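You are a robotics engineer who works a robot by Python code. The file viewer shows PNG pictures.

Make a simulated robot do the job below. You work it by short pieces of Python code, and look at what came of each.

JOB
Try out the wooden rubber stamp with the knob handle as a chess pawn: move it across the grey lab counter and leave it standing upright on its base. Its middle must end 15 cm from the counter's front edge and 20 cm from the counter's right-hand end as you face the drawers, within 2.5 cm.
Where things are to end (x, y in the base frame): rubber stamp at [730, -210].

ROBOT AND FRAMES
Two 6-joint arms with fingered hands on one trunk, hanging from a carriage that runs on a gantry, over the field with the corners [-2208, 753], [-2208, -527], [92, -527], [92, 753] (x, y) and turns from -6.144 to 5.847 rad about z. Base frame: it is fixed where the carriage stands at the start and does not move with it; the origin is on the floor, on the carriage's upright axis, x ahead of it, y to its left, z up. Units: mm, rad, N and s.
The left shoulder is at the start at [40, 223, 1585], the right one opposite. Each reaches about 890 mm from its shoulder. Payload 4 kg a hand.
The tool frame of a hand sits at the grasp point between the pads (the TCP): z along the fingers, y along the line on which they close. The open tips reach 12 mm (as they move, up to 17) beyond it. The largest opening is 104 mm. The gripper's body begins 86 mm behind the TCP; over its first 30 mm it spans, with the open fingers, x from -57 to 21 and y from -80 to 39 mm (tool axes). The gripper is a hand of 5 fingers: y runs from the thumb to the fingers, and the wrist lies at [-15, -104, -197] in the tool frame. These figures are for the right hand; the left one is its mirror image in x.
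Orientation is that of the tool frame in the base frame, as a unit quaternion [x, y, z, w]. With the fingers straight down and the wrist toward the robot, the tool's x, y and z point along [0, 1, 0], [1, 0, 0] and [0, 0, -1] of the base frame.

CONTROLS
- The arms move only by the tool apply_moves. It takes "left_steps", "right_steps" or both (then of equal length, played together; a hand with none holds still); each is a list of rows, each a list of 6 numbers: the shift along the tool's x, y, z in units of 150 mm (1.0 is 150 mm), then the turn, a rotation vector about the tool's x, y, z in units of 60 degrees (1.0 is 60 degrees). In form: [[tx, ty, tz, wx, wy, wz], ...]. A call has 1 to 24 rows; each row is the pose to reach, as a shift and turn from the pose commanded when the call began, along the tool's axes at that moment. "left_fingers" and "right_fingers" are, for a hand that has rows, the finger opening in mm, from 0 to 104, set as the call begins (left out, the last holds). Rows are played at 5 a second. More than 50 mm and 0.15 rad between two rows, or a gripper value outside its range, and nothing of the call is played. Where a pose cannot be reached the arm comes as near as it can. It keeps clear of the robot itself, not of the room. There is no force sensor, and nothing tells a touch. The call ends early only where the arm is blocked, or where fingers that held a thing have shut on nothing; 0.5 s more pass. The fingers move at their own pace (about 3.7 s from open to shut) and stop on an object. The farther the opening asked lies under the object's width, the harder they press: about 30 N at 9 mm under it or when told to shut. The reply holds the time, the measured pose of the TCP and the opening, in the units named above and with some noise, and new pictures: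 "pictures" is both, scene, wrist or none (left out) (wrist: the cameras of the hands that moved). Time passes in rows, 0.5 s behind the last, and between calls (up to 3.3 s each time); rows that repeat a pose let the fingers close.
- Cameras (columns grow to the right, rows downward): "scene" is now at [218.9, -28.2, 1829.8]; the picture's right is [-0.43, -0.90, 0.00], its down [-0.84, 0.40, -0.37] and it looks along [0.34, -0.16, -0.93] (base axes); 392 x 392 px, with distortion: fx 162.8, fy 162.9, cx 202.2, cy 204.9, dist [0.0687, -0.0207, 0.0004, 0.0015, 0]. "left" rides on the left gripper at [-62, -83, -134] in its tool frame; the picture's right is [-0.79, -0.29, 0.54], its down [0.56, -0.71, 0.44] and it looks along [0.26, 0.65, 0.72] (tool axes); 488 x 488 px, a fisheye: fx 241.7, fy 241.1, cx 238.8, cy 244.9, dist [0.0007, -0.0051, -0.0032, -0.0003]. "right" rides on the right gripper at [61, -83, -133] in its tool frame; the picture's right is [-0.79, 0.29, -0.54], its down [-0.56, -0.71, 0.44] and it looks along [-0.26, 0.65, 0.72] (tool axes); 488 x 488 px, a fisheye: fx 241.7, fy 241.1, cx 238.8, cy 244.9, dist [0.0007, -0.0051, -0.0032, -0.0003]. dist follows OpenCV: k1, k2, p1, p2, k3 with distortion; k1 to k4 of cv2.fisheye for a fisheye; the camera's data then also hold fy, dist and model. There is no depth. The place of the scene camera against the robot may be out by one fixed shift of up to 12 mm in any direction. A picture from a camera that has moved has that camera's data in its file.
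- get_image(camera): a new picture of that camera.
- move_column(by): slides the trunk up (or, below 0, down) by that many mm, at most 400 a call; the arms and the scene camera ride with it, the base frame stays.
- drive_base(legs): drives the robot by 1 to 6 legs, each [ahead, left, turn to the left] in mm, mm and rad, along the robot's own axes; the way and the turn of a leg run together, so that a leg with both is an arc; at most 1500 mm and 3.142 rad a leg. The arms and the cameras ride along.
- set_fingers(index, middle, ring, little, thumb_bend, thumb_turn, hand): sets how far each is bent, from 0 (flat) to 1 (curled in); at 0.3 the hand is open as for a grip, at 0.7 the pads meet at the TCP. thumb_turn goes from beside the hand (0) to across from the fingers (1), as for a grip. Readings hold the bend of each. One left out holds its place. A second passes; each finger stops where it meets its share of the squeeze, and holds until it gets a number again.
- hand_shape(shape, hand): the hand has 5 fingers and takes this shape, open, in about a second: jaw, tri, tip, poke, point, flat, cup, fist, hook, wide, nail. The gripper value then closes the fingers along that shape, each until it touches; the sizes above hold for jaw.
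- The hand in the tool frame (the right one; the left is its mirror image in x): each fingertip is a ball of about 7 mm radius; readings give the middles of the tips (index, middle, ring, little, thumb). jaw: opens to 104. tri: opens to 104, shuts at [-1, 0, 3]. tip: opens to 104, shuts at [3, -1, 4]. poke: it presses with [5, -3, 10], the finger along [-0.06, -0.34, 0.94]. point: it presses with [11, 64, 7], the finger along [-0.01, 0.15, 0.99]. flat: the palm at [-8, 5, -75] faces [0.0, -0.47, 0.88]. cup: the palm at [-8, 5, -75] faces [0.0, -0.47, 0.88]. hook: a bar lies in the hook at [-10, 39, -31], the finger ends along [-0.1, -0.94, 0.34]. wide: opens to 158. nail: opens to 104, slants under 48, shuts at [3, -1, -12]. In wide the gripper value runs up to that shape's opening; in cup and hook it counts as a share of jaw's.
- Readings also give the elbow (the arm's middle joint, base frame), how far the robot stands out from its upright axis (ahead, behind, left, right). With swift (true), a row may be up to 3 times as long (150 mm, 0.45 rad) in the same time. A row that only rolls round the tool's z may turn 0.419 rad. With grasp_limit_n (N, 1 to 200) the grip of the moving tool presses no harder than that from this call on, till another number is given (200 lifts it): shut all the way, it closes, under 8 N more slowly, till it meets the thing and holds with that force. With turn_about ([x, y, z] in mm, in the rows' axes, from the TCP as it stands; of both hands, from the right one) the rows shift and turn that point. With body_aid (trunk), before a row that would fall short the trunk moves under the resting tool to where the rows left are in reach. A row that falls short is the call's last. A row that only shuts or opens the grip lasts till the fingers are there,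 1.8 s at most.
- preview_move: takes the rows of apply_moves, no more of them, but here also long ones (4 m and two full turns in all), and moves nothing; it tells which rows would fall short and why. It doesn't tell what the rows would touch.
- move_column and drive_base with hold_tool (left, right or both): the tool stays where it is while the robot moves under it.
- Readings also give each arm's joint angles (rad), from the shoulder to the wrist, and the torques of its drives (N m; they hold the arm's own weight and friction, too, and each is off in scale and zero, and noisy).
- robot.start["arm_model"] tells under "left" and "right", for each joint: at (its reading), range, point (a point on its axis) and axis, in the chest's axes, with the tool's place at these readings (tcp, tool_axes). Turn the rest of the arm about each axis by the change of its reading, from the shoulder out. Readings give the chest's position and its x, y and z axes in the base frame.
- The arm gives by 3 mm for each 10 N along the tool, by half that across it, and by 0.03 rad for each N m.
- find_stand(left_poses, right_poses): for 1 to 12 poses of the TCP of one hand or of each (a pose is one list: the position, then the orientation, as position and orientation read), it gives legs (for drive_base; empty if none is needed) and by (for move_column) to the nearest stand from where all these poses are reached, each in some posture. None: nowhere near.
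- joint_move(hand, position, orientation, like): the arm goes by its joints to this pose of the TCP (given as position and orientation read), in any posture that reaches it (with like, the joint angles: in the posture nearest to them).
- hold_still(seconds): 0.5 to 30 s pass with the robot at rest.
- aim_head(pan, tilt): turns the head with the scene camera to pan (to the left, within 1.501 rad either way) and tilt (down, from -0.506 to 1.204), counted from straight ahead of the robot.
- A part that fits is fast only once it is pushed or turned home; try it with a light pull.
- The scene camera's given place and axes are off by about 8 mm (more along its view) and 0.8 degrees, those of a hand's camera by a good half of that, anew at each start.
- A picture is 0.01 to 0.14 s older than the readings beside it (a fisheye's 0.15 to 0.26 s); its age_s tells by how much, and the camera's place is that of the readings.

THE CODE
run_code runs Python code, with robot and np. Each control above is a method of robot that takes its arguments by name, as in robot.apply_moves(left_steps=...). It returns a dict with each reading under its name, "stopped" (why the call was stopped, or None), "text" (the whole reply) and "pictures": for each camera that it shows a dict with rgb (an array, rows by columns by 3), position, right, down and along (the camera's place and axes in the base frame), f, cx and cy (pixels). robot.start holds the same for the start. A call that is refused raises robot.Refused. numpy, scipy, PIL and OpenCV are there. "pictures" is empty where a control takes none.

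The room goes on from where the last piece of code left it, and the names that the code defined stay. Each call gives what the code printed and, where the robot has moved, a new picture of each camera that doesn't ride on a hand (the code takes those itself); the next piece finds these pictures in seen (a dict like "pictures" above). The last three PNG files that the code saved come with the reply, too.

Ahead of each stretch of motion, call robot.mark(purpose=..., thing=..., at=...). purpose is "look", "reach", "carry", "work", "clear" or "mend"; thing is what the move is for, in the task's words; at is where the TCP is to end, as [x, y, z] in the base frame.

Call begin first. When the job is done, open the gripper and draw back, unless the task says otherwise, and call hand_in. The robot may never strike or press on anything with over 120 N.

Request:
begin()

```text
The code runs in /workdir/runs/start0.
t: 0.0
left_position: [611.1, 113.4, 981.3]
left_orientation: [0.707, 0.708, 0.0, 0.001]
left_grip_width: 103.6
left_shape: jaw
left_bend: [0.3, 0.3, 0.3, 0.3, 0.3, 0.98]
left_fingertips: [[-10.8, 57.7, 2.5], [9.8, 59.1, 3.7], [30.5, 58.7, 0.0], [55.0, 55.1, -17.9], [-0.4, -59.5, 1.8]]
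left_joint angles: [0.476, -0.257, 0.0, 0.703, -0.475, -0.581, 0.361]
left_joint torques: [17.76, -5.57, 0.53, 5.74, -0.79, 1.09, 0.08]
left_elbow: [219.6, 136.7, 1301.5]
right_position: [517.2, -345.7, 1087.1]
right_orientation: [0.707, 0.707, 0.0, 0.0]
right_grip_width: 103.6
right_shape: jaw
right_bend: [0.3, 0.3, 0.3, 0.3, 0.3, 0.98]
right_fingertips: [[10.5, 57.6, 2.7], [-9.9, 58.7, 4.6], [-30.5, 59.5, 0.9], [-54.4, 55.0, -17.8], [0.1, -59.2, 2.1]]
right_joint angles: [0.098, 0.22, 0.0, 1.667, 0.209, -1.117, 0.023]
right_joint torques: [10.99, 7.03, 1.06, 6.93, -0.86, 0.63, 0.04]
right_elbow: [104.8, -296.8, 1252.7]
trunk travel left (down, up): [-758.0, 42.0]
robot x, y, heading: [-3.5, -0.6, -0.0]
stands out: [688.0, 94.0, 291.0, 408.0]
chest position: [0.7, 1.4, 1584.8]
chest axes: [[1.0, 0.0, 0.0], [0.0, 1.0, 0.0], [0.0, 0.0, 1.0]]
head pan, tilt: [-0.447, 1.187]
at 0 s; pictures: scene
```

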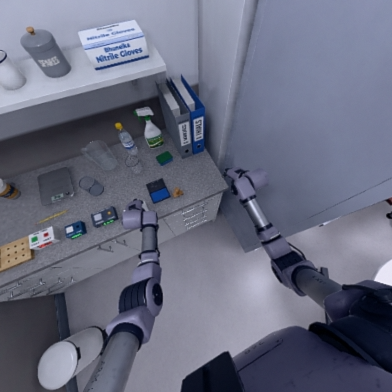

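```python
from PIL import Image
import cv2
print(robot.start.keys())
print(robot.start['text'])
p=robot.start['pictures']['scene']
print({k:v for k,v in p.items() if k!='rgb'})
Image.fromarray(p['rgb']).resize((1176,1176),Image.LANCZOS).save('s0.png')
for c in ['left','right']:
    r=robot.get_image(camera=c)
    q=r['pictures'][c]
    print({k:v for k,v in q.items() if k!='rgb'})
    Image.fromarray(q['rgb']).resize((976,976),Image.LANCZOS).save(c+'0.png')
    globals()['p_'+c]=q
print(robot.start['arm_model'])
```

```text
dict_keys(['stopped', 'text', 't', 'left_position', 'left_orientation', 'left_grip_width', 'left_shape', 'left_bend', 'left_fingertips', 'left_joint angles', 'left_joint torques', 'left_elbow', 'right_position', 'right_orientation', 'right_grip_width', 'right_shape', 'right_bend', 'right_fingertips', 'right_joint angles', 'right_joint torques', 'right_elbow', 'trunk travel left (down, up)', 'robot x, y, heading', 'stands out', 'chest position', 'chest axes', 'head pan, tilt', 'pictures', 'arm_model'])
t: 0.0
left_position: [611.1, 113.4, 981.3]
left_orientation: [0.707, 0.708, 0.0, 0.001]
left_grip_width: 103.6
left_shape: jaw
left_bend: [0.3, 0.3, 0.3, 0.3, 0.3, 0.98]
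left_fingertips: [[-10.8, 57.7, 2.5], [9.8, 59.1, 3.7], [30.5, 58.7, 0.0], [55.0, 55.1, -17.9], [-0.4, -59.5, 1.8]]
left_joint angles: [0.476, -0.257, 0.0, 0.703, -0.475, -0.581, 0.361]
left_joint torques: [17.76, -5.57, 0.53, 5.74, -0.79, 1.09, 0.08]
left_elbow: [219.6, 136.7, 1301.5]
right_position: [517.2, -345.7, 1087.1]
right_orientation: [0.707, 0.707, 0.0, 0.0]
right_grip_width: 103.6
right_shape: jaw
right_bend: [0.3, 0.3, 0.3, 0.3, 0.3, 0.98]
right_fingertips: [[10.5, 57.6, 2.7], [-9.9, 58.7, 4.6], [-30.5, 59.5, 0.9], [-54.4, 55.0, -17.8], [0.1, -59.2, 2.1]]
right_joint angles: [0.098, 0.22, 0.0, 1.667, 0.209, -1.117, 0.023]
right_joint torques: [10.99, 7.03, 1.06, 6.93, -0.86, 0.63, 0.04]
right_elbow: [104.8, -296.8, 1252.7]
trunk travel left (down, up): [-758.0, 42.0]
robot x, y, heading: [-3.5, -0.6, -0.0]
stands out: [688.0, 94.0, 291.0, 408.0]
chest position: [0.7, 1.4, 1584.8]
chest axes: [[1.0, 0.0, 0.0], [0.0, 1.0, 0.0], [0.0, 0.0, 1.0]]
head pan, tilt: [-0.447, 1.187]
{'position': array([ 218.9,  -28.2, 1829.8]), 'right': array([-0.432 , -0.9019,  0.    ]), 'down': array([-0.8363,  0.4006, -0.3744]), 'along': array([ 0.3377, -0.1617, -0.9273]), 'f': 162.8, 'cx': 202.2, 'cy': 204.9, 'fy': 162.9, 'dist': array([ 0.0687, -0.0207,  0.0004,  0.0015,  0.    ]), 'model': 'radial', 'age_s': 0.023}
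{'position': array([ 529.7,   51.9, 1113.8]), 'right': array([-0.2884, -0.7882, -0.5437]), 'down': array([-0.7049,  0.5591, -0.4364]), 'along': array([ 0.648 ,  0.2574, -0.7168]), 'f': 241.7, 'cx': 238.8, 'cy': 244.9, 'fy': 241.1, 'dist': array([ 0.0007, -0.0051, -0.0032, -0.0003]), 'model': 'fisheye', 'age_s': 0.225}
{'position': array([ 434.9, -284.7, 1220.8]), 'right': array([ 0.2908, -0.7881,  0.5425]), 'down': array([-0.7052, -0.5597, -0.4352]), 'along': array([ 0.6467, -0.2561, -0.7185]), 'f': 241.7, 'cx': 238.8, 'cy': 244.9, 'fy': 241.1, 'dist': array([ 0.0007, -0.0051, -0.0032, -0.0003]), 'model': 'fisheye', 'age_s': 0.239}
{'left': {'at': [0.47717, -0.25709, 0.0, 0.70354, -0.47403, -0.58154, 0.36093], 'range': [[-1.15192, 2.96706], [-0.40143, 2.56563], [0.0, 0.0], [0.03491, 2.51327], [-2.86234, 2.86234], [-2.00713, 2.00713], [-3.00197, 3.00197]], 'point': [[40.0, 152.4, 0.0], [40.0, 223.0, 0.0], [85.9, 196.7, -88.7], [219.8, 135.5, -281.7], [298.2, 111.4, -344.5], [507.7, 129.2, -406.4], [540.8, 129.2, -450.3]], 'axis': [[0.0, -1.0, 0.0], [0.8883, 0.0, 0.4593], [0.0, 0.0, 0.0], [-0.1168, -0.9671, 0.2258], [-0.9134, 0.1939, 0.358], [-0.282, -0.9356, -0.2127], [-0.6019, -0.0001, 0.7985]], 'slides': [False, False, False, False, False, False, False], 'tcp': [612.2, 114.2, -603.6], 'tool_axes': [[-0.0001, 1.0, 0.0001], [1.0, 0.0001, 0.0002], [0.0002, 0.0001, -1.0]]}, 'right': {'at': [0.09809, 0.22026, 0.0, 1.66766, 0.20874, -1.11771, 0.02321], 'range': [[-1.15192, 2.96706], [-0.40143, 2.56563], [0.0, 0.0], [0.03491, 2.51327], [-2.86234, 2.86234], [-2.00713, 2.00713], [-3.00197, 3.00197]], 'point': [[40.0, -152.3, 0.0], [40.0, -223.0, 0.0], [49.9, -245.5, -100.2], [103.0, -298.2, -331.2], [205.8, -302.7, -341.3], [413.1, -360.8, -300.2], [446.2, -360.8, -344.1]], 'axis':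 [[0.0, -1.0, 0.0], [-0.9952, 0.0, -0.0979], [0.0, 0.0, 0.0], [-0.0214, -0.9758, 0.2175], [0.9813, 0.0211, 0.1913], [0.0187, -0.9997, 0.0143], [0.6018, -0.0002, -0.7986]], 'slides': [False, False, False, False, False, False, False], 'tcp': [517.5, -345.8, -497.4], 'tool_axes': [[-0.0002, 1.0, -0.0003], [1.0, 0.0002, 0.0], [0.0, -0.0003, -1.0]]}}
at 0 s; pictures: s0.png, left0.png, right0.png
```

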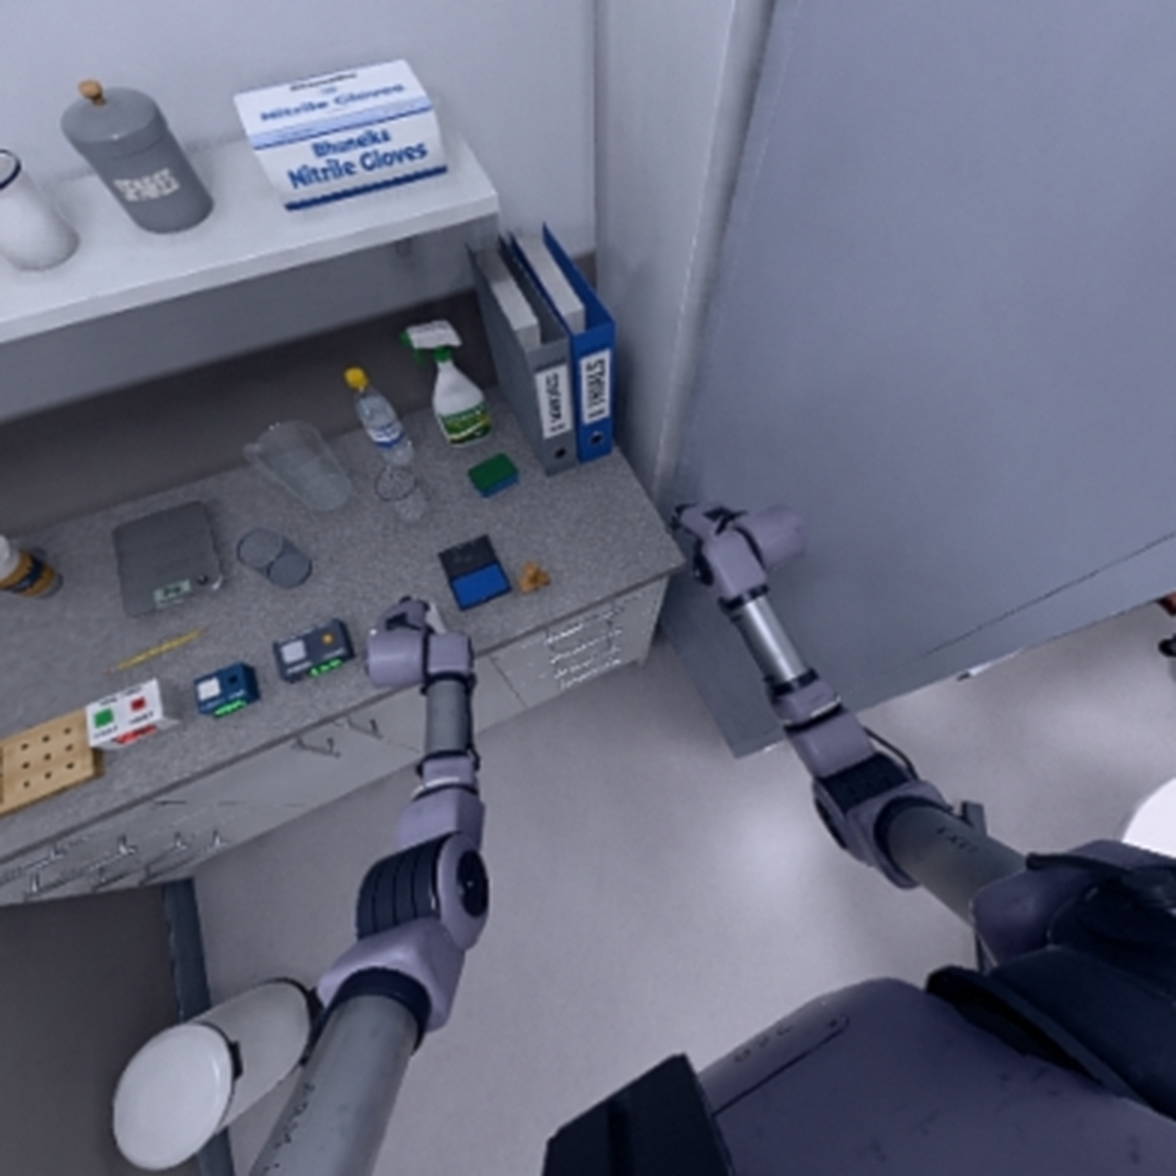

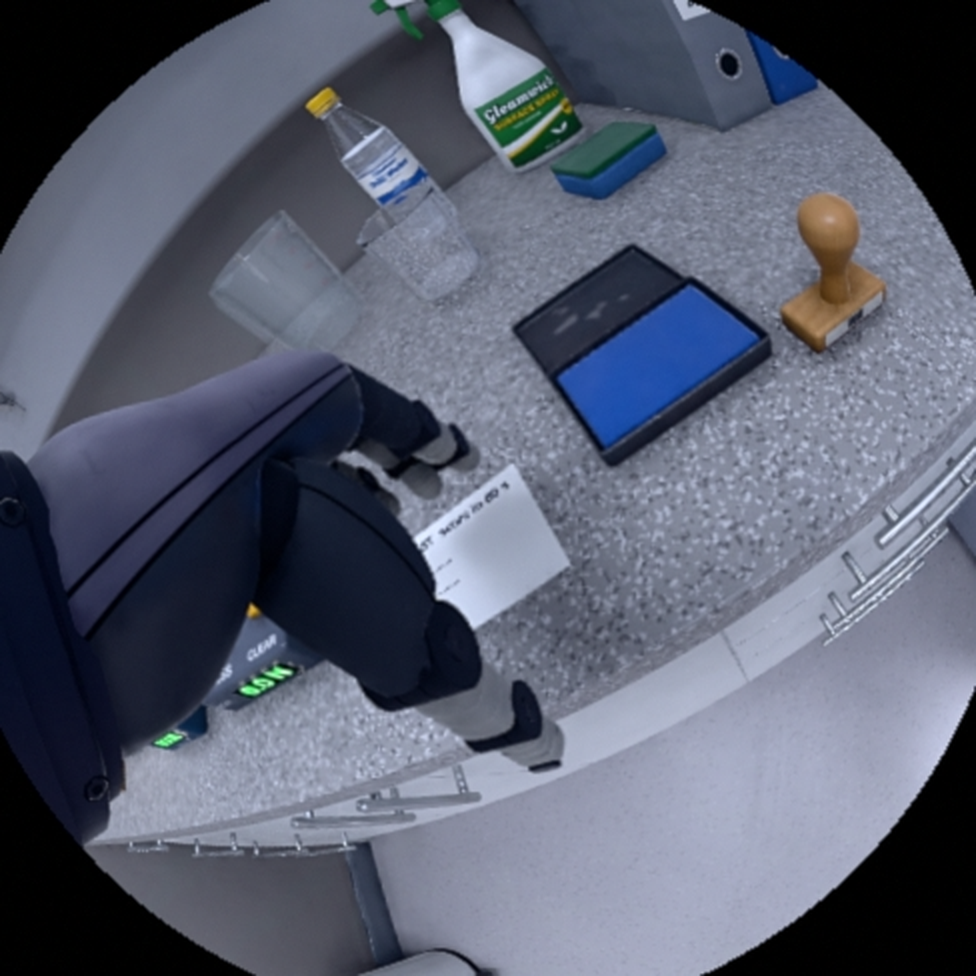

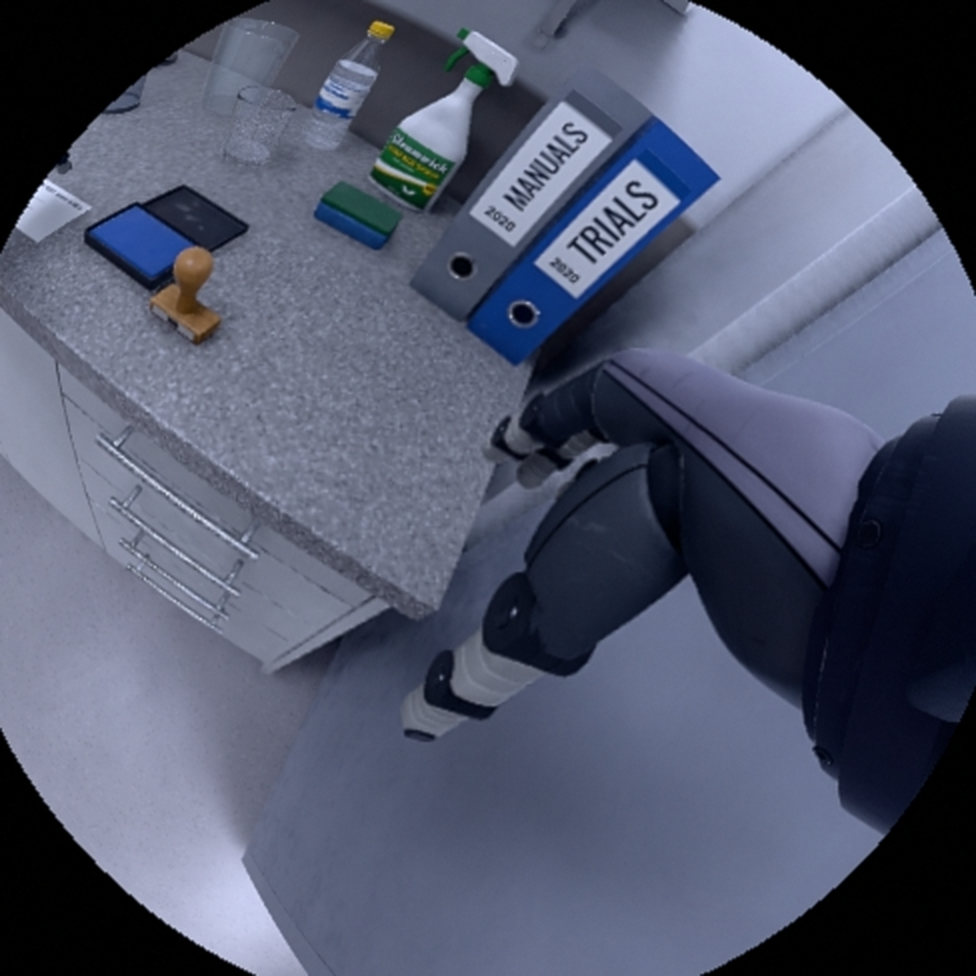

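```python
from scipy.spatial.transform import Rotation as R
p_scene=robot.start['pictures']['scene']
def K(p): return np.array([[p['f'],0,p['cx']],[0,p['fy'],p['cy']],[0,0,1.]])
def ray(p,u,v):
    pt=np.array([[[u,v]]],float)
    if p['model']=='fisheye':
        x=(u-p['cx'])/p['f']; y=(v-p['cy'])/p['fy']; td=np.hypot(x,y); t=td; k=p['dist']
        for _ in range(20): t=td/(1+k[0]*t**2+k[1]*t**4+k[2]*t**6+k[3]*t**8)
        d=np.array([x/td*np.sin(t),y/td*np.sin(t),np.cos(t)])
    else:
        x,y=cv2.undistortPointsIter(pt,K(p),np.array(p['dist']),None,None,(3,100,1e-9))[0,0]; d=np.array([x,y,1.])
    w=d[0]*p['right']+d[1]*p['down']+d[2]*p['along']
    return np.array(p['position'],float), w/np.linalg.norm(w)
def proj(p,X):
    d=np.array(X,float)-p['position']; c=np.array([d@p['right'],d@p['down'],d@p['along']])
    if p['model']=='fisheye':
        r=np.hypot(c[0],c[1]); t=np.arctan2(r,c[2]); k=p['dist']; td=t*(1+k[0]*t**2+k[1]*t**4+k[2]*t**6+k[3]*t**8)
        return np.array([p['cx']+p['f']*td*c[0]/r,p['cy']+p['fy']*td*c[1]/r])
    return cv2.projectPoints(c[None],np.zeros(3),np.zeros(3),K(p),np.array(p['dist']))[0][0,0]
def tri(rays):
    A=np.zeros((3,3));b=np.zeros(3)
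    for o,d in rays:
        M=np.eye(3)-np.outer(d,d);A+=M;b+=M@o
    X=np.linalg.solve(A,b)
    return X,[round(float(np.linalg.norm(np.cross(X-o,d))),1) for o,d in rays]
def onz(p,u,v,z):
    o,d=ray(p,u,v); return o+d*(z-o[2])/d[2]
def crop(p,u0,v0,w,h,s,name,pts=()):
    im=Image.fromarray(p['rgb'][v0:v0+h,u0:u0+w]).resize((w*s,h*s),Image.BICUBIC)
    a=np.array(im)
    for u in range((u0//10+1)*10,u0+w,10):
        x=int((u-u0+.5)*s); cv2.line(a,(x,0),(x,8),(255,255,0),1); cv2.putText(a,str(u),(x-12,20),0,.4,(255,255,0),1)
    for v in range((v0//10+1)*10,v0+h,10):
        y=int((v-v0+.5)*s); cv2.line(a,(0,y),(8,y),(255,255,0),1); cv2.putText(a,str(v),(10,y+4),0,.4,(255,255,0),1)
    for q in pts:
        cv2.circle(a,(int((q[0]-u0+.5)*s),int((q[1]-v0+.5)*s)),2,(255,0,0),-1)
    Image.fromarray(a).save(name)
crop(p_left,370,85,100,100,9,'a.png')
crop(p_right,55,110,75,75,12,'b.png')
crop(p_scene,140,165,60,50,15,'c.png')
```

```text
at 0 s; pictures: a.png, b.png, c.png
```

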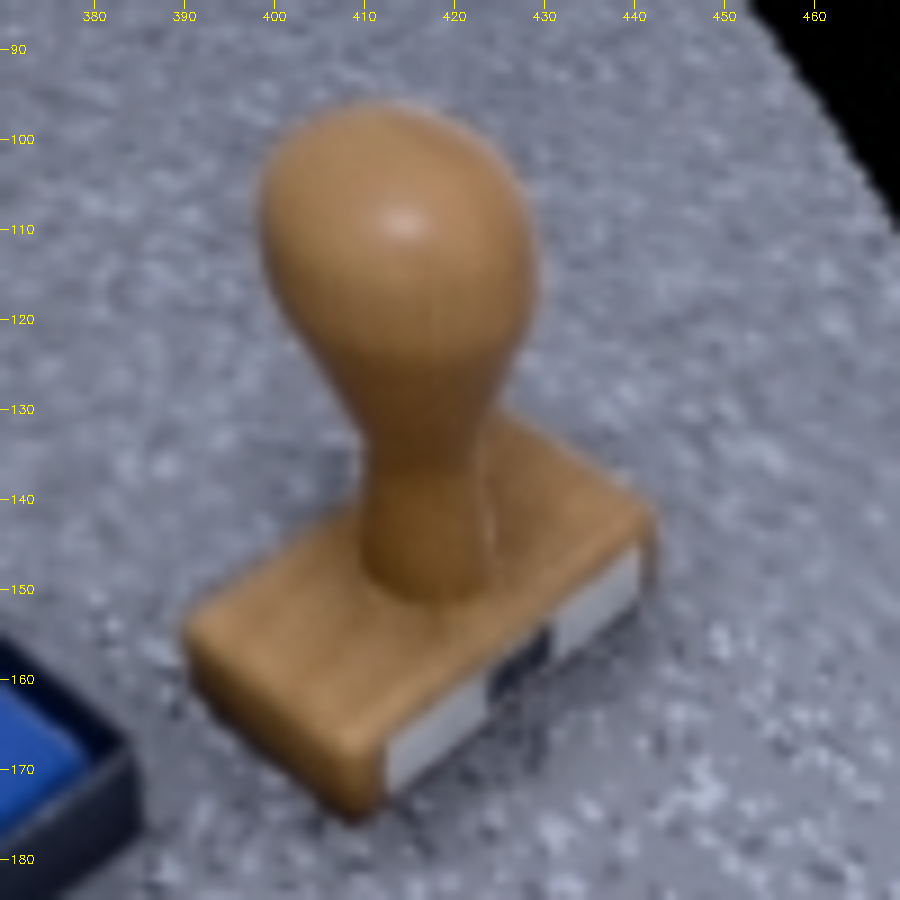

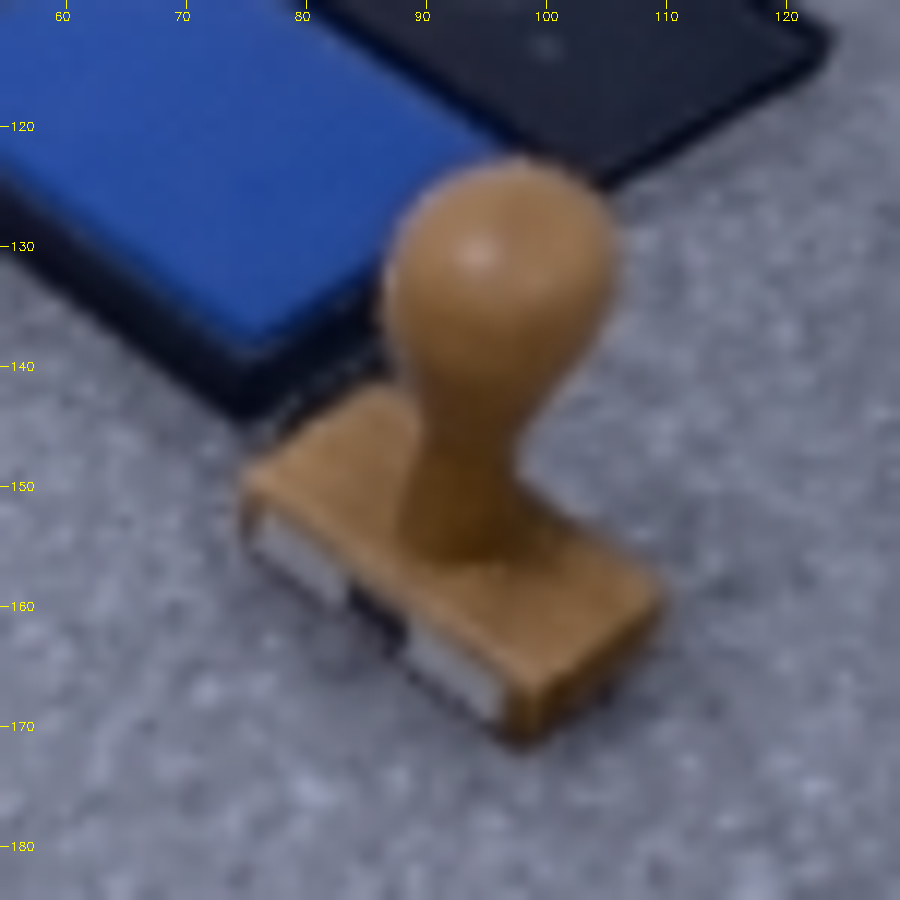

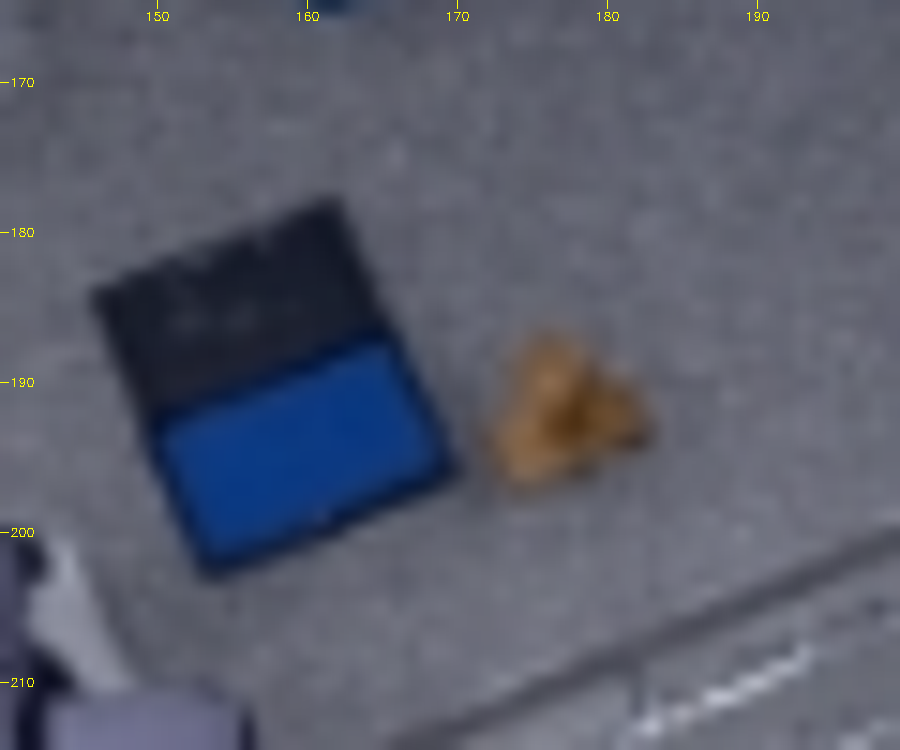

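```python
pts={'knob':((413.8,111),(96.2,132.3),(176.5,189.3)),
'top_FL':((409,168),(75,149.5),None),
'top_FR':((442,141.5),(98.5,167.5),None),
'top_BL':((390,154.5),(86,141.5),None),
'top_BR':((425,130),(109.5,158.5),None),
'label':((427,158.3),(86,160.5),None),
'blueFR':((379.5,169),(75.5,138),(168.3,195)),
'lidBR':((316.5,122),(124,113),(162,177.5)),
'lidBL':((256,164),(92,92.5),(145.5,184)),
'paperFR':((284.7,282),(18,120.5),None),
'paperBR':((256.5,231.7),(45.5,103),None),
}
for k,(l,r,s) in pts.items():
    rs=[ray(p_left,*l),ray(p_right,*r)]
    X,e=tri(rs); print(k,X.round(1),e, (tri(rs+[ray(p_scene,*s)]) if s else ''))
```

```text
knob [ 670.8 -101.   974.1] [3.5, 3.5] (array([676.09341295, -93.79296865, 974.02171039]), [10.8, 4.5, 13.0])
top_FL [657.1 -71.6 927.9] [4.1, 4.1] 
top_FR [ 656.1 -129.2  928.7] [3.5, 3.5] 
top_BL [684.8 -70.8 927.4] [4.0, 4.0] 
top_BR [ 682.2 -129.5  929.4] [4.4, 4.4] 
label [ 656.2 -100.3  922.9] [4.2, 4.2] 
blueFR [679.1 -49.2 925.6] [4.0, 4.0] (array([686.75747399, -40.230595  , 923.83856419]), [13.7, 4.6, 16.6])
lidBR [813.5 -53.7 920.6] [3.4, 3.4] (array([826.25473325, -46.58050428, 915.87928209]), [12.9, 1.0, 13.7])
lidBL [818.8  53.4 917.5] [3.3, 3.3] (array([835.14375958,  64.81799219, 908.38648875]), [12.7, 1.5, 11.5])
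paperFR [642.8  95.2 912.7] [3.9, 3.9] 
paperBR [717.8  98.8 912.6] [4.0, 4.0]
at 0 s; pictures: none, as the robot has not moved
```

```python
S=robot.start
def pose(r,h='right'): return np.array(r[h+'_position'],float),R.from_quat(r[h+'_orientation'])
P,Q=pose(S)
tips=[P+Q.apply(t) for t in S['right_fingertips']]
uv=[proj(p_right,t) for t in tips]; print(np.round(uv,1))
crop(p_right,180,170,150,220,5,'a.png',uv)
Pl,Ql=pose(S,'left')
uvl=[proj(p_left,Pl+Ql.apply(t)) for t in S['left_fingertips']]
crop(p_left,160,180,150,220,5,'b.png',uvl)
edge=[[580,y,910] for y in range(-410,200,20)]+[[x,-410,910] for x in range(580,900,20)]+[[730,-210,910]]
crop(p_right,0,80,300,260,4,'c.png',[proj(p_right,e) for e in edge])
def rows_to(P0,Q0,pts,Qs=None):
    out=[]
    for i,p in enumerate(pts):
        t=Q0.inv().apply(np.array(p,float)-P0)/150
        w=np.zeros(3) if Qs is None else (Q0.inv()*Qs[i]).as_rotvec()/(np.pi/3)
        out.append([float(v) for v in np.r_[t,w]])
    return out
Qd=R.from_matrix(np.array([[0,1,0],[1,0,0],[0,0,-1.]]))
print(robot.preview_move(right_steps=rows_to(P,Qd,[[600,-220,1070],[668,-100,1035],[670,-100,970],[670,-100,1000],[730,-210,1000],[730,-210,970],[730,-210,1040],[620,-250,1090]]))['text'])
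```

```text
[[246.6 231.7]
 [264.  245.4]
 [284.2 255.9]
 [317.2 265.8]
 [206.8 374.5]]
right hand would fall short: row 3, 4, 5, 6, 7 (row 3: joint 3 at its end (1 is at the shoulder); short by 37.0 mm and 0.0 rad; another posture of the arm reaches the last pose; with body_aid the robot looks for a place from which the rows are in reach)
right fingertips at the last pose, as now bent (base frame): [[678.0, -239.0, 1087.0], [679.0, -260.0, 1086.0], [679.0, -281.0, 1090.0], [675.0, -305.0, 1108.0], [561.0, -250.0, 1088.0]]
at 0 s; pictures: scene, a.png, b.png, c.png
```

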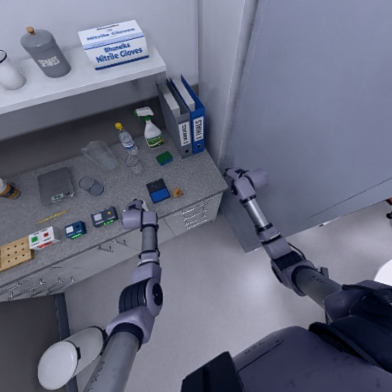

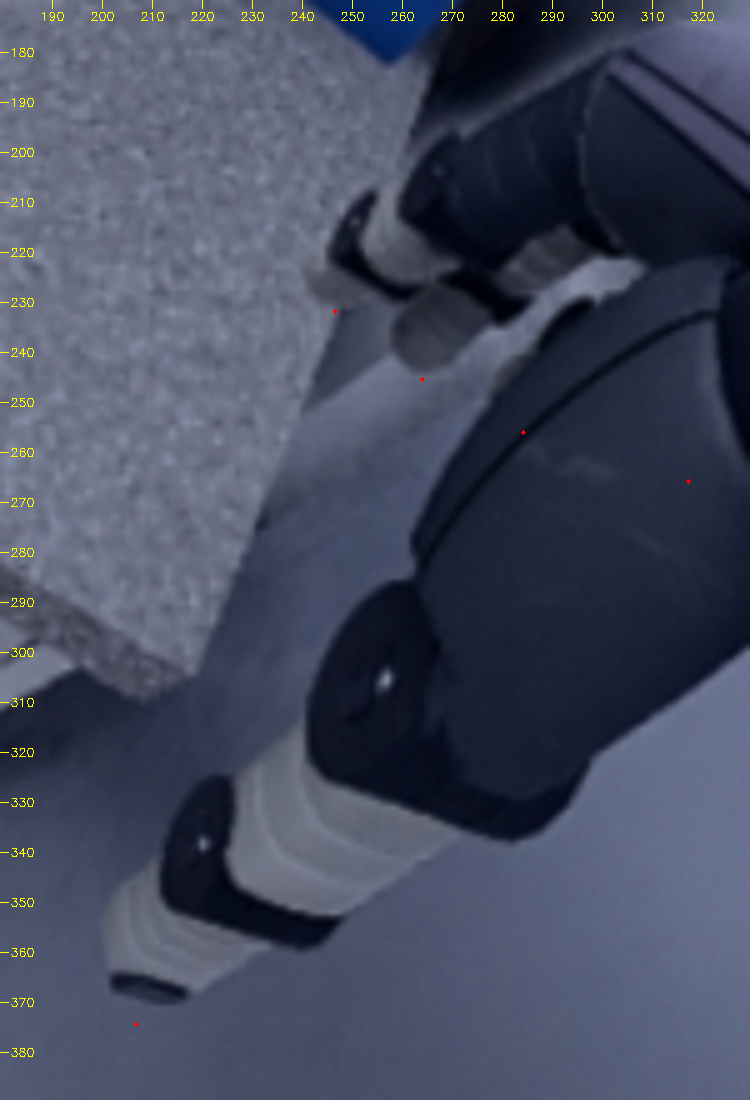

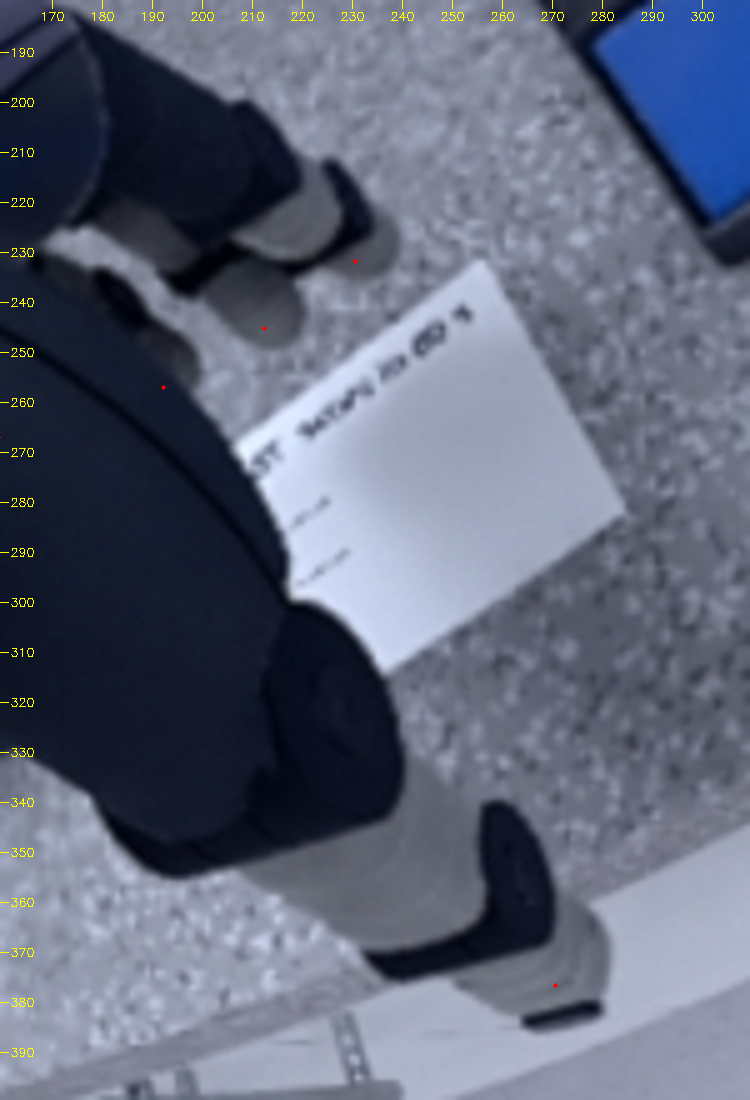

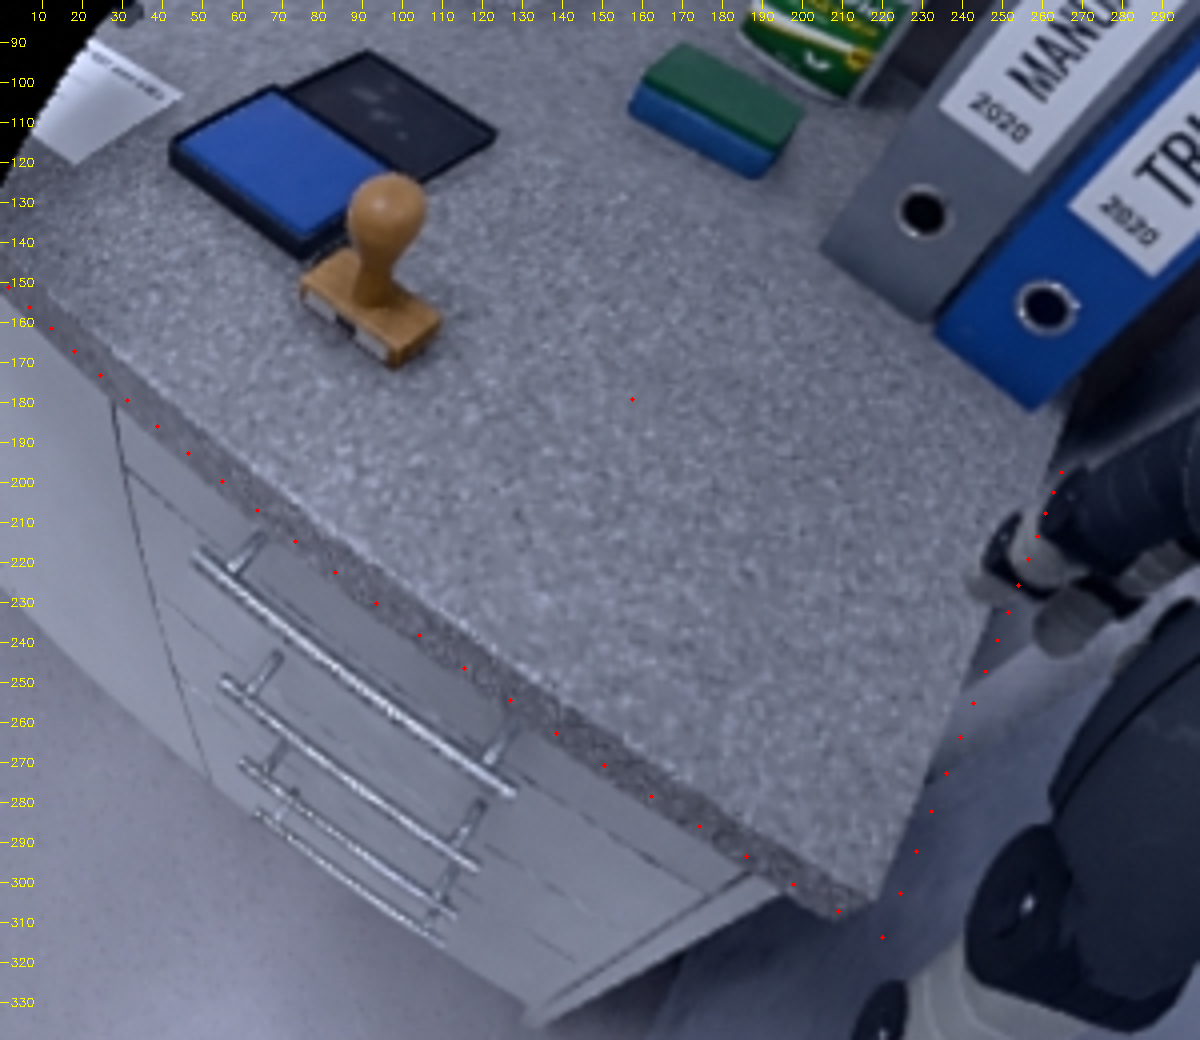

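```python
qd=[float(v) for v in Qd.as_quat()]
r=robot.find_stand(right_poses=[[668,-100,1035]+qd,[668,-100,965]+qd,[730,-210,1000]+qd,[730,-210,962]+qd,[730,-210,1040]+qd])
print(r['text'])
M=S['arm_model']['right']
def fk(q,M=M):
    Rm=np.eye(3);t=np.zeros(3);P=[]
    for i in range(7):
        a=np.array(M['axis'][i]);p=np.array(M['point'][i]);P.append(Rm@p+t)
        if np.linalg.norm(a)<.5: continue
        Ri=R.from_rotvec(a/np.linalg.norm(a)*(q[i]-M['at'][i])).as_matrix()
        t=t+Rm@(p-Ri@p);Rm=Rm@Ri
    return Rm@np.array(M['tcp'])+t,Rm@np.array(M['tool_axes']).T,P
for e in [0.035,0.2,0.4,0.6,0.8,1.0]:
    q=list(M['at']);q[3]=e;_,_,PP=fk(q);print(e,np.linalg.norm(PP[5]-PP[1]))
print('panel floor',onz(p_scene,246,252,0),onz(p_scene,221,213,0),onz(p_right,122,430,0),onz(p_right,170,320,0))
print('corner',onz(p_scene,228,187,905),onz(p_right,218,304,905))
print('binder',onz(p_right,257,182,905),onz(p_right,205,141,905))
print('sponge',onz(p_right,189,124,905),onz(p_right,157,107,905))
print('beaker',onz(p_left,222,148,905),onz(p_scene,137,172,905),'cup',onz(p_scene,98,195,905))
print('device',onz(p_scene,118,219,905),onz(p_scene,115,207,935))
```

```text
legs: [[75.0, 0.0, 0.0], [0.0, 0.0, 0.262]]
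by: -200.0
0.035 657.1860703031409
0.2 660.1310563110567
0.4 657.7482236365165
0.6 648.8680501974634
0.8 633.5823926523992
1.0 612.0497892335407
panel floor [ 190.10167384 -535.84131475    0.        ] [ 695.51365752 -503.67494796    0.        ] [ 182.79316775 -538.38949905    0.        ] [ 821.1141206  -525.89135017    0.        ]
corner [ 595.69945583 -391.39605405  905.        ] [ 595.15819724 -402.69222869  905.        ]
binder [ 918.45145567 -378.97244012  905.        ] [ 925.41724142 -220.56243009  905.        ]
sponge [ 946.94859753 -160.34752562  905.        ] [930.54537329 -69.70246071 905.        ]
beaker [941.98621335  84.8085407  905.        ] [952.18221153  97.28444885 905.        ] cup [891.66278864 359.8628984  905.        ]
device [688.16615536 292.04049479 905.        ] [751.85155209 278.26019697 935.        ]
at 0 s; pictures: scene
```

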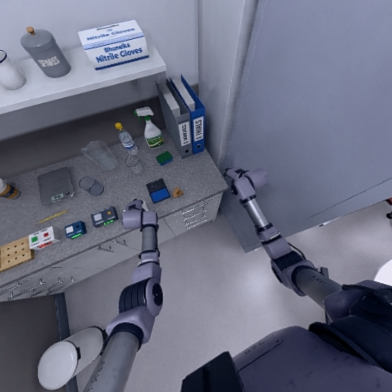

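```python
from scipy.optimize import least_squares
def ik(P,Q,dz,h='right',q0=None):
    M=S['arm_model'][h]; ch=np.array([0,0,1585+dz]); idx=[0,1,3,4,5,6]
    q0=np.array(M['at'] if q0 is None else q0,float)
    def f(x):
        q=q0.copy();q[idx]=x;p,Rm,_=fk(q,M)
        return np.r_[p+ch-P,200*(R.from_matrix(Rm)*Q.inv()).as_rotvec()]
    lo=[M['range'][i][0] for i in idx];hi=[M['range'][i][1] for i in idx]
    s=least_squares(f,q0[idx],bounds=(lo,hi));q=q0.copy();q[idx]=s.x
    return q.round(2),round(float(np.linalg.norm(s.fun)),1),(fk(q,M)[2][3]+ch).round(0)
Qg=R.from_euler('z',15,degrees=True)*Qd
for dz in [-180,-220,-250]:
    print(dz)
    print(' hold L',ik(Pl,Ql,dz,'left'));print(' hold R',ik(P,Q,dz))
    for p in [[668,-100,1035],[668,-100,965],[730,-210,1000],[730,-210,960],[730,-210,1040]]:
        print('  ',p,ik(np.array(p),Qg,dz))
```

```text
-180
 hold L (array([ 0.42, -0.38,  0.  ,  1.4 , -0.4 , -1.18,  0.07]), 0.0, array([ 198.,   97., 1125.]))
 hold R (array([ 0.27,  0.33,  0.  ,  2.04,  0.31, -1.64,  0.15]), 0.0, array([ 155., -336., 1099.]))
   [668, -100, 1035] (array([ 0.66, -0.31,  0.  ,  1.24, -0.16, -1.27, -0.16]), 0.0, array([ 264., -119., 1163.]))
   [668, -100, 965] (array([ 0.62, -0.28,  0.  ,  1.08, -0.14, -1.07, -0.15]), 0.0, array([ 256., -127., 1153.]))
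   [730, -210, 1000] (array([ 0.86, -0.06,  0.  ,  0.82,  0.12, -1.05, -0.26]), 0.0, array([ 319., -203., 1203.]))
   [730, -210, 960] (array([ 0.88, -0.05,  0.  ,  0.66,  0.13, -0.91, -0.28]), 0.0, array([ 323., -204., 1208.]))
   [730, -210, 1040] (array([ 0.87, -0.06,  0.  ,  0.93,  0.11, -1.17, -0.24]), 0.0, array([ 321., -202., 1206.]))
-220
 hold L (array([ 0.45, -0.4 ,  0.  ,  1.47, -0.41, -1.29,  0.04]), 0.0, array([ 206.,   89., 1093.]))
 hold R (array([ 0.34,  0.36,  0.  ,  2.09,  0.35, -1.75,  0.18]), 0.0, array([ 176., -343., 1071.]))
   [668, -100, 1035] (array([ 0.7 , -0.32,  0.  ,  1.3 , -0.17, -1.37, -0.16]), 0.0, array([ 272., -115., 1134.]))
   [668, -100, 965] (array([ 0.63, -0.3 ,  0.  ,  1.18, -0.15, -1.19, -0.15]), 0.0, array([ 259., -122., 1118.]))
   [730, -210, 1000] (array([ 0.87, -0.06,  0.  ,  0.93,  0.11, -1.17, -0.24]), 0.0, array([ 321., -202., 1166.]))
   [730, -210, 960] (array([ 0.86, -0.06,  0.  ,  0.82,  0.12, -1.05, -0.26]), 0.0, array([ 319., -203., 1163.]))
   [730, -210, 1040] (array([ 0.89, -0.06,  0.  ,  1.01,  0.1 , -1.27, -0.22]), 0.0, array([ 326., -202., 1173.]))
-250
 hold L (array([ 0.49, -0.4 ,  0.  ,  1.52, -0.39, -1.37,  0.02]), 3.3, array([ 217.,   89., 1070.]))
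 hold R (array([ 0.41,  0.37,  0.  ,  2.11,  0.37, -1.84,  0.19]), 0.0, array([ 195., -348., 1052.]))
   [668, -100, 1035] (array([ 0.73, -0.33,  0.  ,  1.34, -0.17, -1.44, -0.16]), 0.0, array([ 280., -112., 1113.]))
   [668, -100, 965] (array([ 0.66, -0.31,  0.  ,  1.24, -0.16, -1.27, -0.16]), 0.0, array([ 264., -119., 1093.]))
   [730, -210, 1000] (array([ 0.88, -0.06,  0.  ,  0.99,  0.1 , -1.25, -0.23]), 0.0, array([ 325., -202., 1141.]))
   [730, -210, 960] (array([ 0.86, -0.06,  0.  ,  0.91,  0.11, -1.14, -0.24]), 0.0, array([ 320., -203., 1134.]))
   [730, -210, 1040] (array([ 0.92, -0.06,  0.  ,  1.05,  0.1 , -1.34, -0.21]), 0.0, array([ 332., -201., 1151.]))
at 0 s; pictures: none, as the robot has not moved
```

```python
robot.mark(purpose='reach',thing='wooden rubber stamp',at=[668,-100,967])
r=robot.move_column(by=-180,hold_tool='both')
print(r['text'])
P,Q=pose(r)
way=[[600,-220,1070],[664,-102,1030],[668,-100,965],[668,-100,1000],[730,-210,1000],[730,-210,960],[730,-210,1040],[620,-250,1090]]
print(robot.preview_move(right_steps=rows_to(P,Qd,way,[Qg]*len(way)))['text'])
r1=r
p_left1=robot.get_image(camera='left')['pictures']['left']
p_right1=robot.get_image(camera='right')['pictures']['right']
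p_scene1=robot.get_image(camera='scene')['pictures']['scene']
Image.fromarray(p_scene1['rgb']).resize((1176,1176),Image.LANCZOS).save('s0.png')
```

```text
t: 0.5
left_position: [611.2, 113.4, 981.4]
left_orientation: [0.707, 0.708, 0.0, 0.001]
left_grip_width: 103.6
left_shape: jaw
left_bend: [0.3, 0.3, 0.3, 0.3, 0.3, 0.98]
left_fingertips: [[-10.8, 57.7, 2.5], [9.8, 59.1, 3.7], [30.5, 58.7, 0.0], [55.0, 55.1, -17.9], [-0.4, -59.5, 1.8]]
left_joint angles: [0.478, -0.257, 0.0, 0.703, -0.475, -0.581, 0.361]
left_joint torques: [18.02, -5.84, 0.43, 5.88, -0.78, 1.05, 0.03]
left_elbow: [219.3, 135.3, 1303.6]
left hand out of reach, approached as far as the arm can: row 1
right_position: [517.3, -345.8, 1087.1]
right_orientation: [0.707, 0.707, 0.0, 0.0]
right_grip_width: 103.6
right_shape: jaw
right_bend: [0.3, 0.3, 0.3, 0.3, 0.3, 0.98]
right_fingertips: [[10.5, 57.6, 2.7], [-9.9, 58.7, 4.6], [-30.5, 59.5, 0.9], [-54.4, 55.0, -17.8], [0.1, -59.2, 2.1]]
right_joint angles: [0.098, 0.22, 0.0, 1.667, 0.209, -1.117, 0.023]
right_joint torques: [11.23, 6.36, 0.96, 7.14, -0.84, 0.67, 0.03]
right_elbow: [104.8, -296.8, 1252.7]
trunk travel left (down, up): [-757.0, 43.0]
robot x, y, heading: [-3.5, -0.6, -0.0]
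stands out: [688.0, 94.0, 291.0, 408.0]
chest position: [0.7, 1.4, 1584.8]
chest axes: [[1.0, 0.0, 0.0], [0.0, 1.0, 0.0], [0.0, 0.0, 1.0]]
head pan, tilt: [-0.447, 1.187]
right hand would fall short: row 3, 4, 5, 6, 7 (row 3: the arm is stretched; short by 38.0 mm and 0.0 rad; another posture of the arm reaches the last pose; with body_aid the robot looks for a place from which the rows are in reach)
right fingertips at the last pose, as now bent (base frame): [[673.0, -224.0, 1087.0], [680.0, -244.0, 1086.0], [685.0, -265.0, 1090.0], [688.0, -289.0, 1108.0], [563.0, -265.0, 1088.0]]
at 1 s; pictures: scene, s0.png
```

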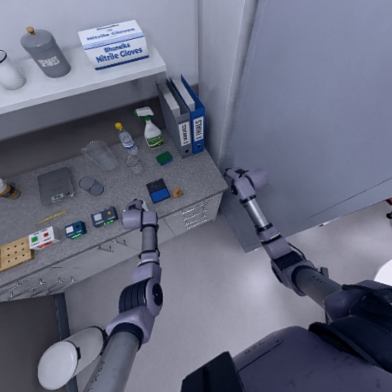

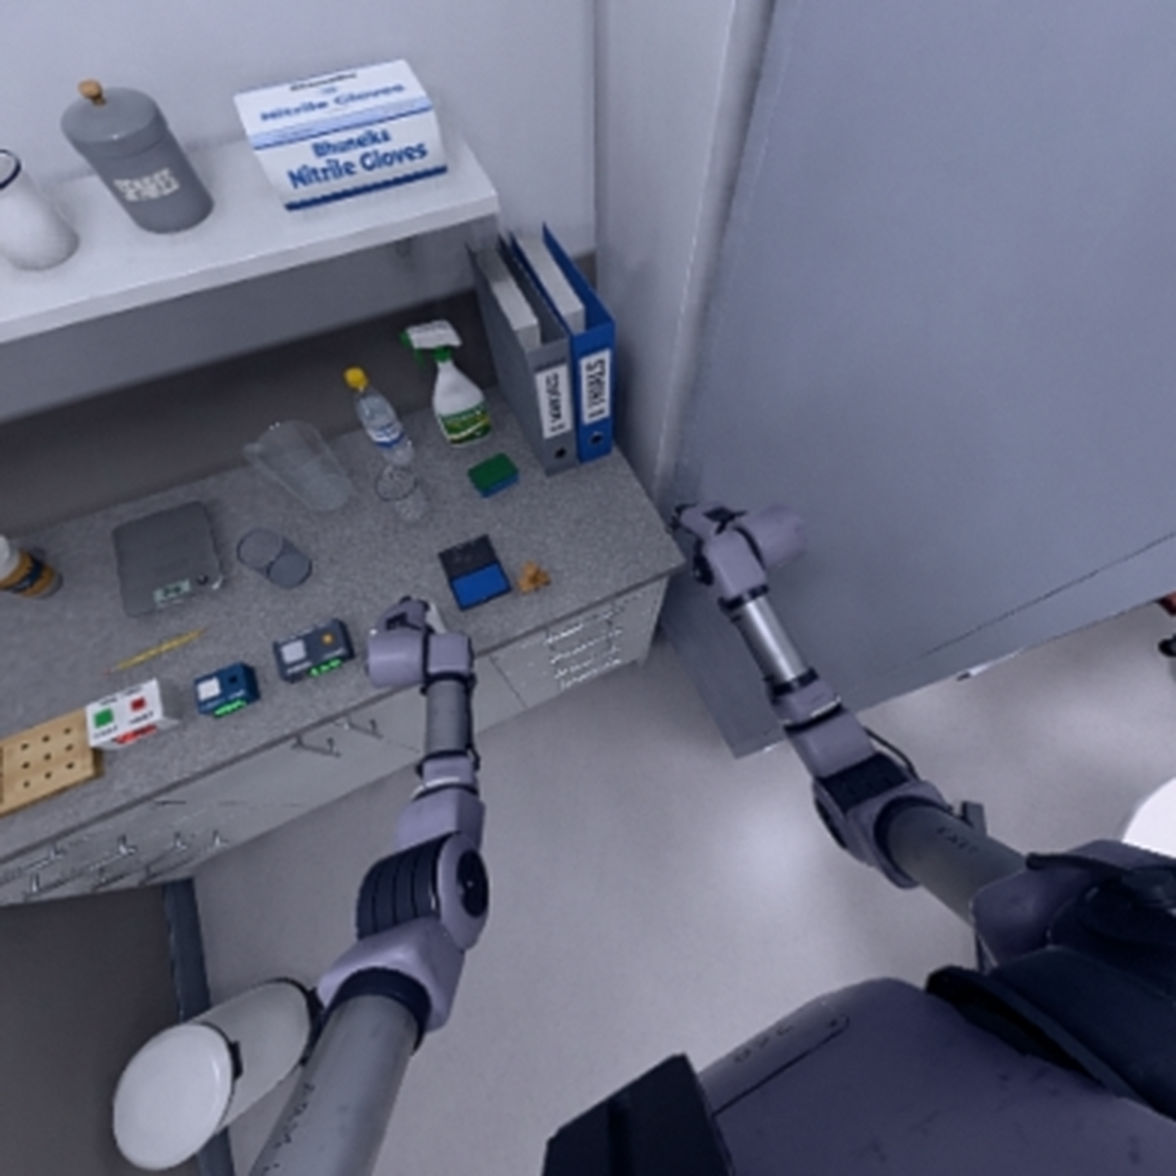

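```python
Pl,Ql=pose(r1,'left')
for d in [[0,0,180],[0,60,180],[-40,110,180]]:
    w=[Pl+np.array(d)*k/9 for k in range(1,10)]
    print(d,robot.preview_move(left_steps=rows_to(Pl,Qd,w))['text'])
w=[P+np.array([0,0,180])*k/9 for k in range(1,10)]
print(robot.preview_move(right_steps=rows_to(P,Qd,w))['text'])
# the right arm's way as it would be, relative to the trunk, for other stands
for off in [[0,0,180],[-85,0,0],[-85,0,30]]:
    w=[np.array(p)+off for p in way]
    print(off,robot.preview_move(right_steps=rows_to(P,Qd,w,[Qg]*len(w)))['text'])
```

```text
[0, 0, 180] left hand would fall short: row 1, 2, 3, 4, 5, 6, 7, 8, 9 (row 1: the arm would meet the robot's body; short by 20.0 mm and 0.0 rad; the last pose is in reach with the trunk moved by -650.0 mm; with body_aid the robot looks for a place from which the rows are in reach)
left fingertips at the last pose, as now bent (base frame): [[670.0, 103.0, 1158.0], [671.0, 124.0, 1157.0], [671.0, 145.0, 1161.0], [667.0, 169.0, 1179.0], [553.0, 114.0, 1159.0]]
[0, 60, 180] left hand would fall short: row 1, 2, 3, 4, 5, 6, 7, 8, 9 (row 1: the arm would meet the robot's body; short by 21.0 mm and 0.0 rad; the last pose is in reach with the trunk moved by -100.0 mm; with body_aid the robot looks for a place from which the rows are in reach)
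left fingertips at the last pose, as now bent (base frame): [[670.0, 163.0, 1158.0], [671.0, 184.0, 1157.0], [671.0, 205.0, 1161.0], [667.0, 229.0, 1179.0], [553.0, 174.0, 1159.0]]
[-40, 110, 180] left hand would fall short: row 1, 2, 3, 4, 5, 6, 7, 8, 9 (row 1: the arm would meet the robot's body; short by 24.0 mm and 0.0 rad; another posture of the arm reaches the last pose; with body_aid the robot looks for a place from which the rows are in reach)
left fingertips at the last pose, as now bent (base frame): [[630.0, 213.0, 1158.0], [631.0, 234.0, 1157.0], [631.0, 255.0, 1161.0], [627.0, 279.0, 1179.0], [513.0, 224.0, 1159.0]]
every row is in reach
right fingertips at the last pose, as now bent (base frame): [[575.0, -335.0, 1264.0], [577.0, -356.0, 1263.0], [577.0, -377.0, 1267.0], [573.0, -401.0, 1285.0], [458.0, -346.0, 1265.0]]
[0, 0, 180] every row is in reach
right fingertips at the last pose, as now bent (base frame): [[673.0, -224.0, 1267.0], [680.0, -244.0, 1266.0], [685.0, -265.0, 1270.0], [688.0, -289.0, 1288.0], [563.0, -265.0, 1268.0]]
[-85, 0, 0] right hand would fall short: row 2, 3, 4, 5, 6 (row 2: the arm would meet the robot's body; short by 77.0 mm and 0.0 rad; another posture of the arm reaches the last pose; with body_aid the robot looks for a place from which the rows are in reach)
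right fingertips at the last pose, as now bent (base frame): [[588.0, -224.0, 1087.0], [595.0, -244.0, 1086.0], [600.0, -265.0, 1090.0], [603.0, -289.0, 1108.0], [478.0, -265.0, 1088.0]]
[-85, 0, 30] right hand would fall short: row 2, 3, 4, 5 (row 2: the arm would meet the robot's body; short by 85.0 mm and 0.0 rad; another posture of the arm reaches the last pose; with body_aid the robot looks for a place from which the rows are in reach)
right fingertips at the last pose, as now bent (base frame): [[588.0, -224.0, 1117.0], [595.0, -244.0, 1116.0], [600.0, -265.0, 1120.0], [603.0, -289.0, 1138.0], [478.0, -265.0, 1118.0]]
at 1 s; pictures: scene
```

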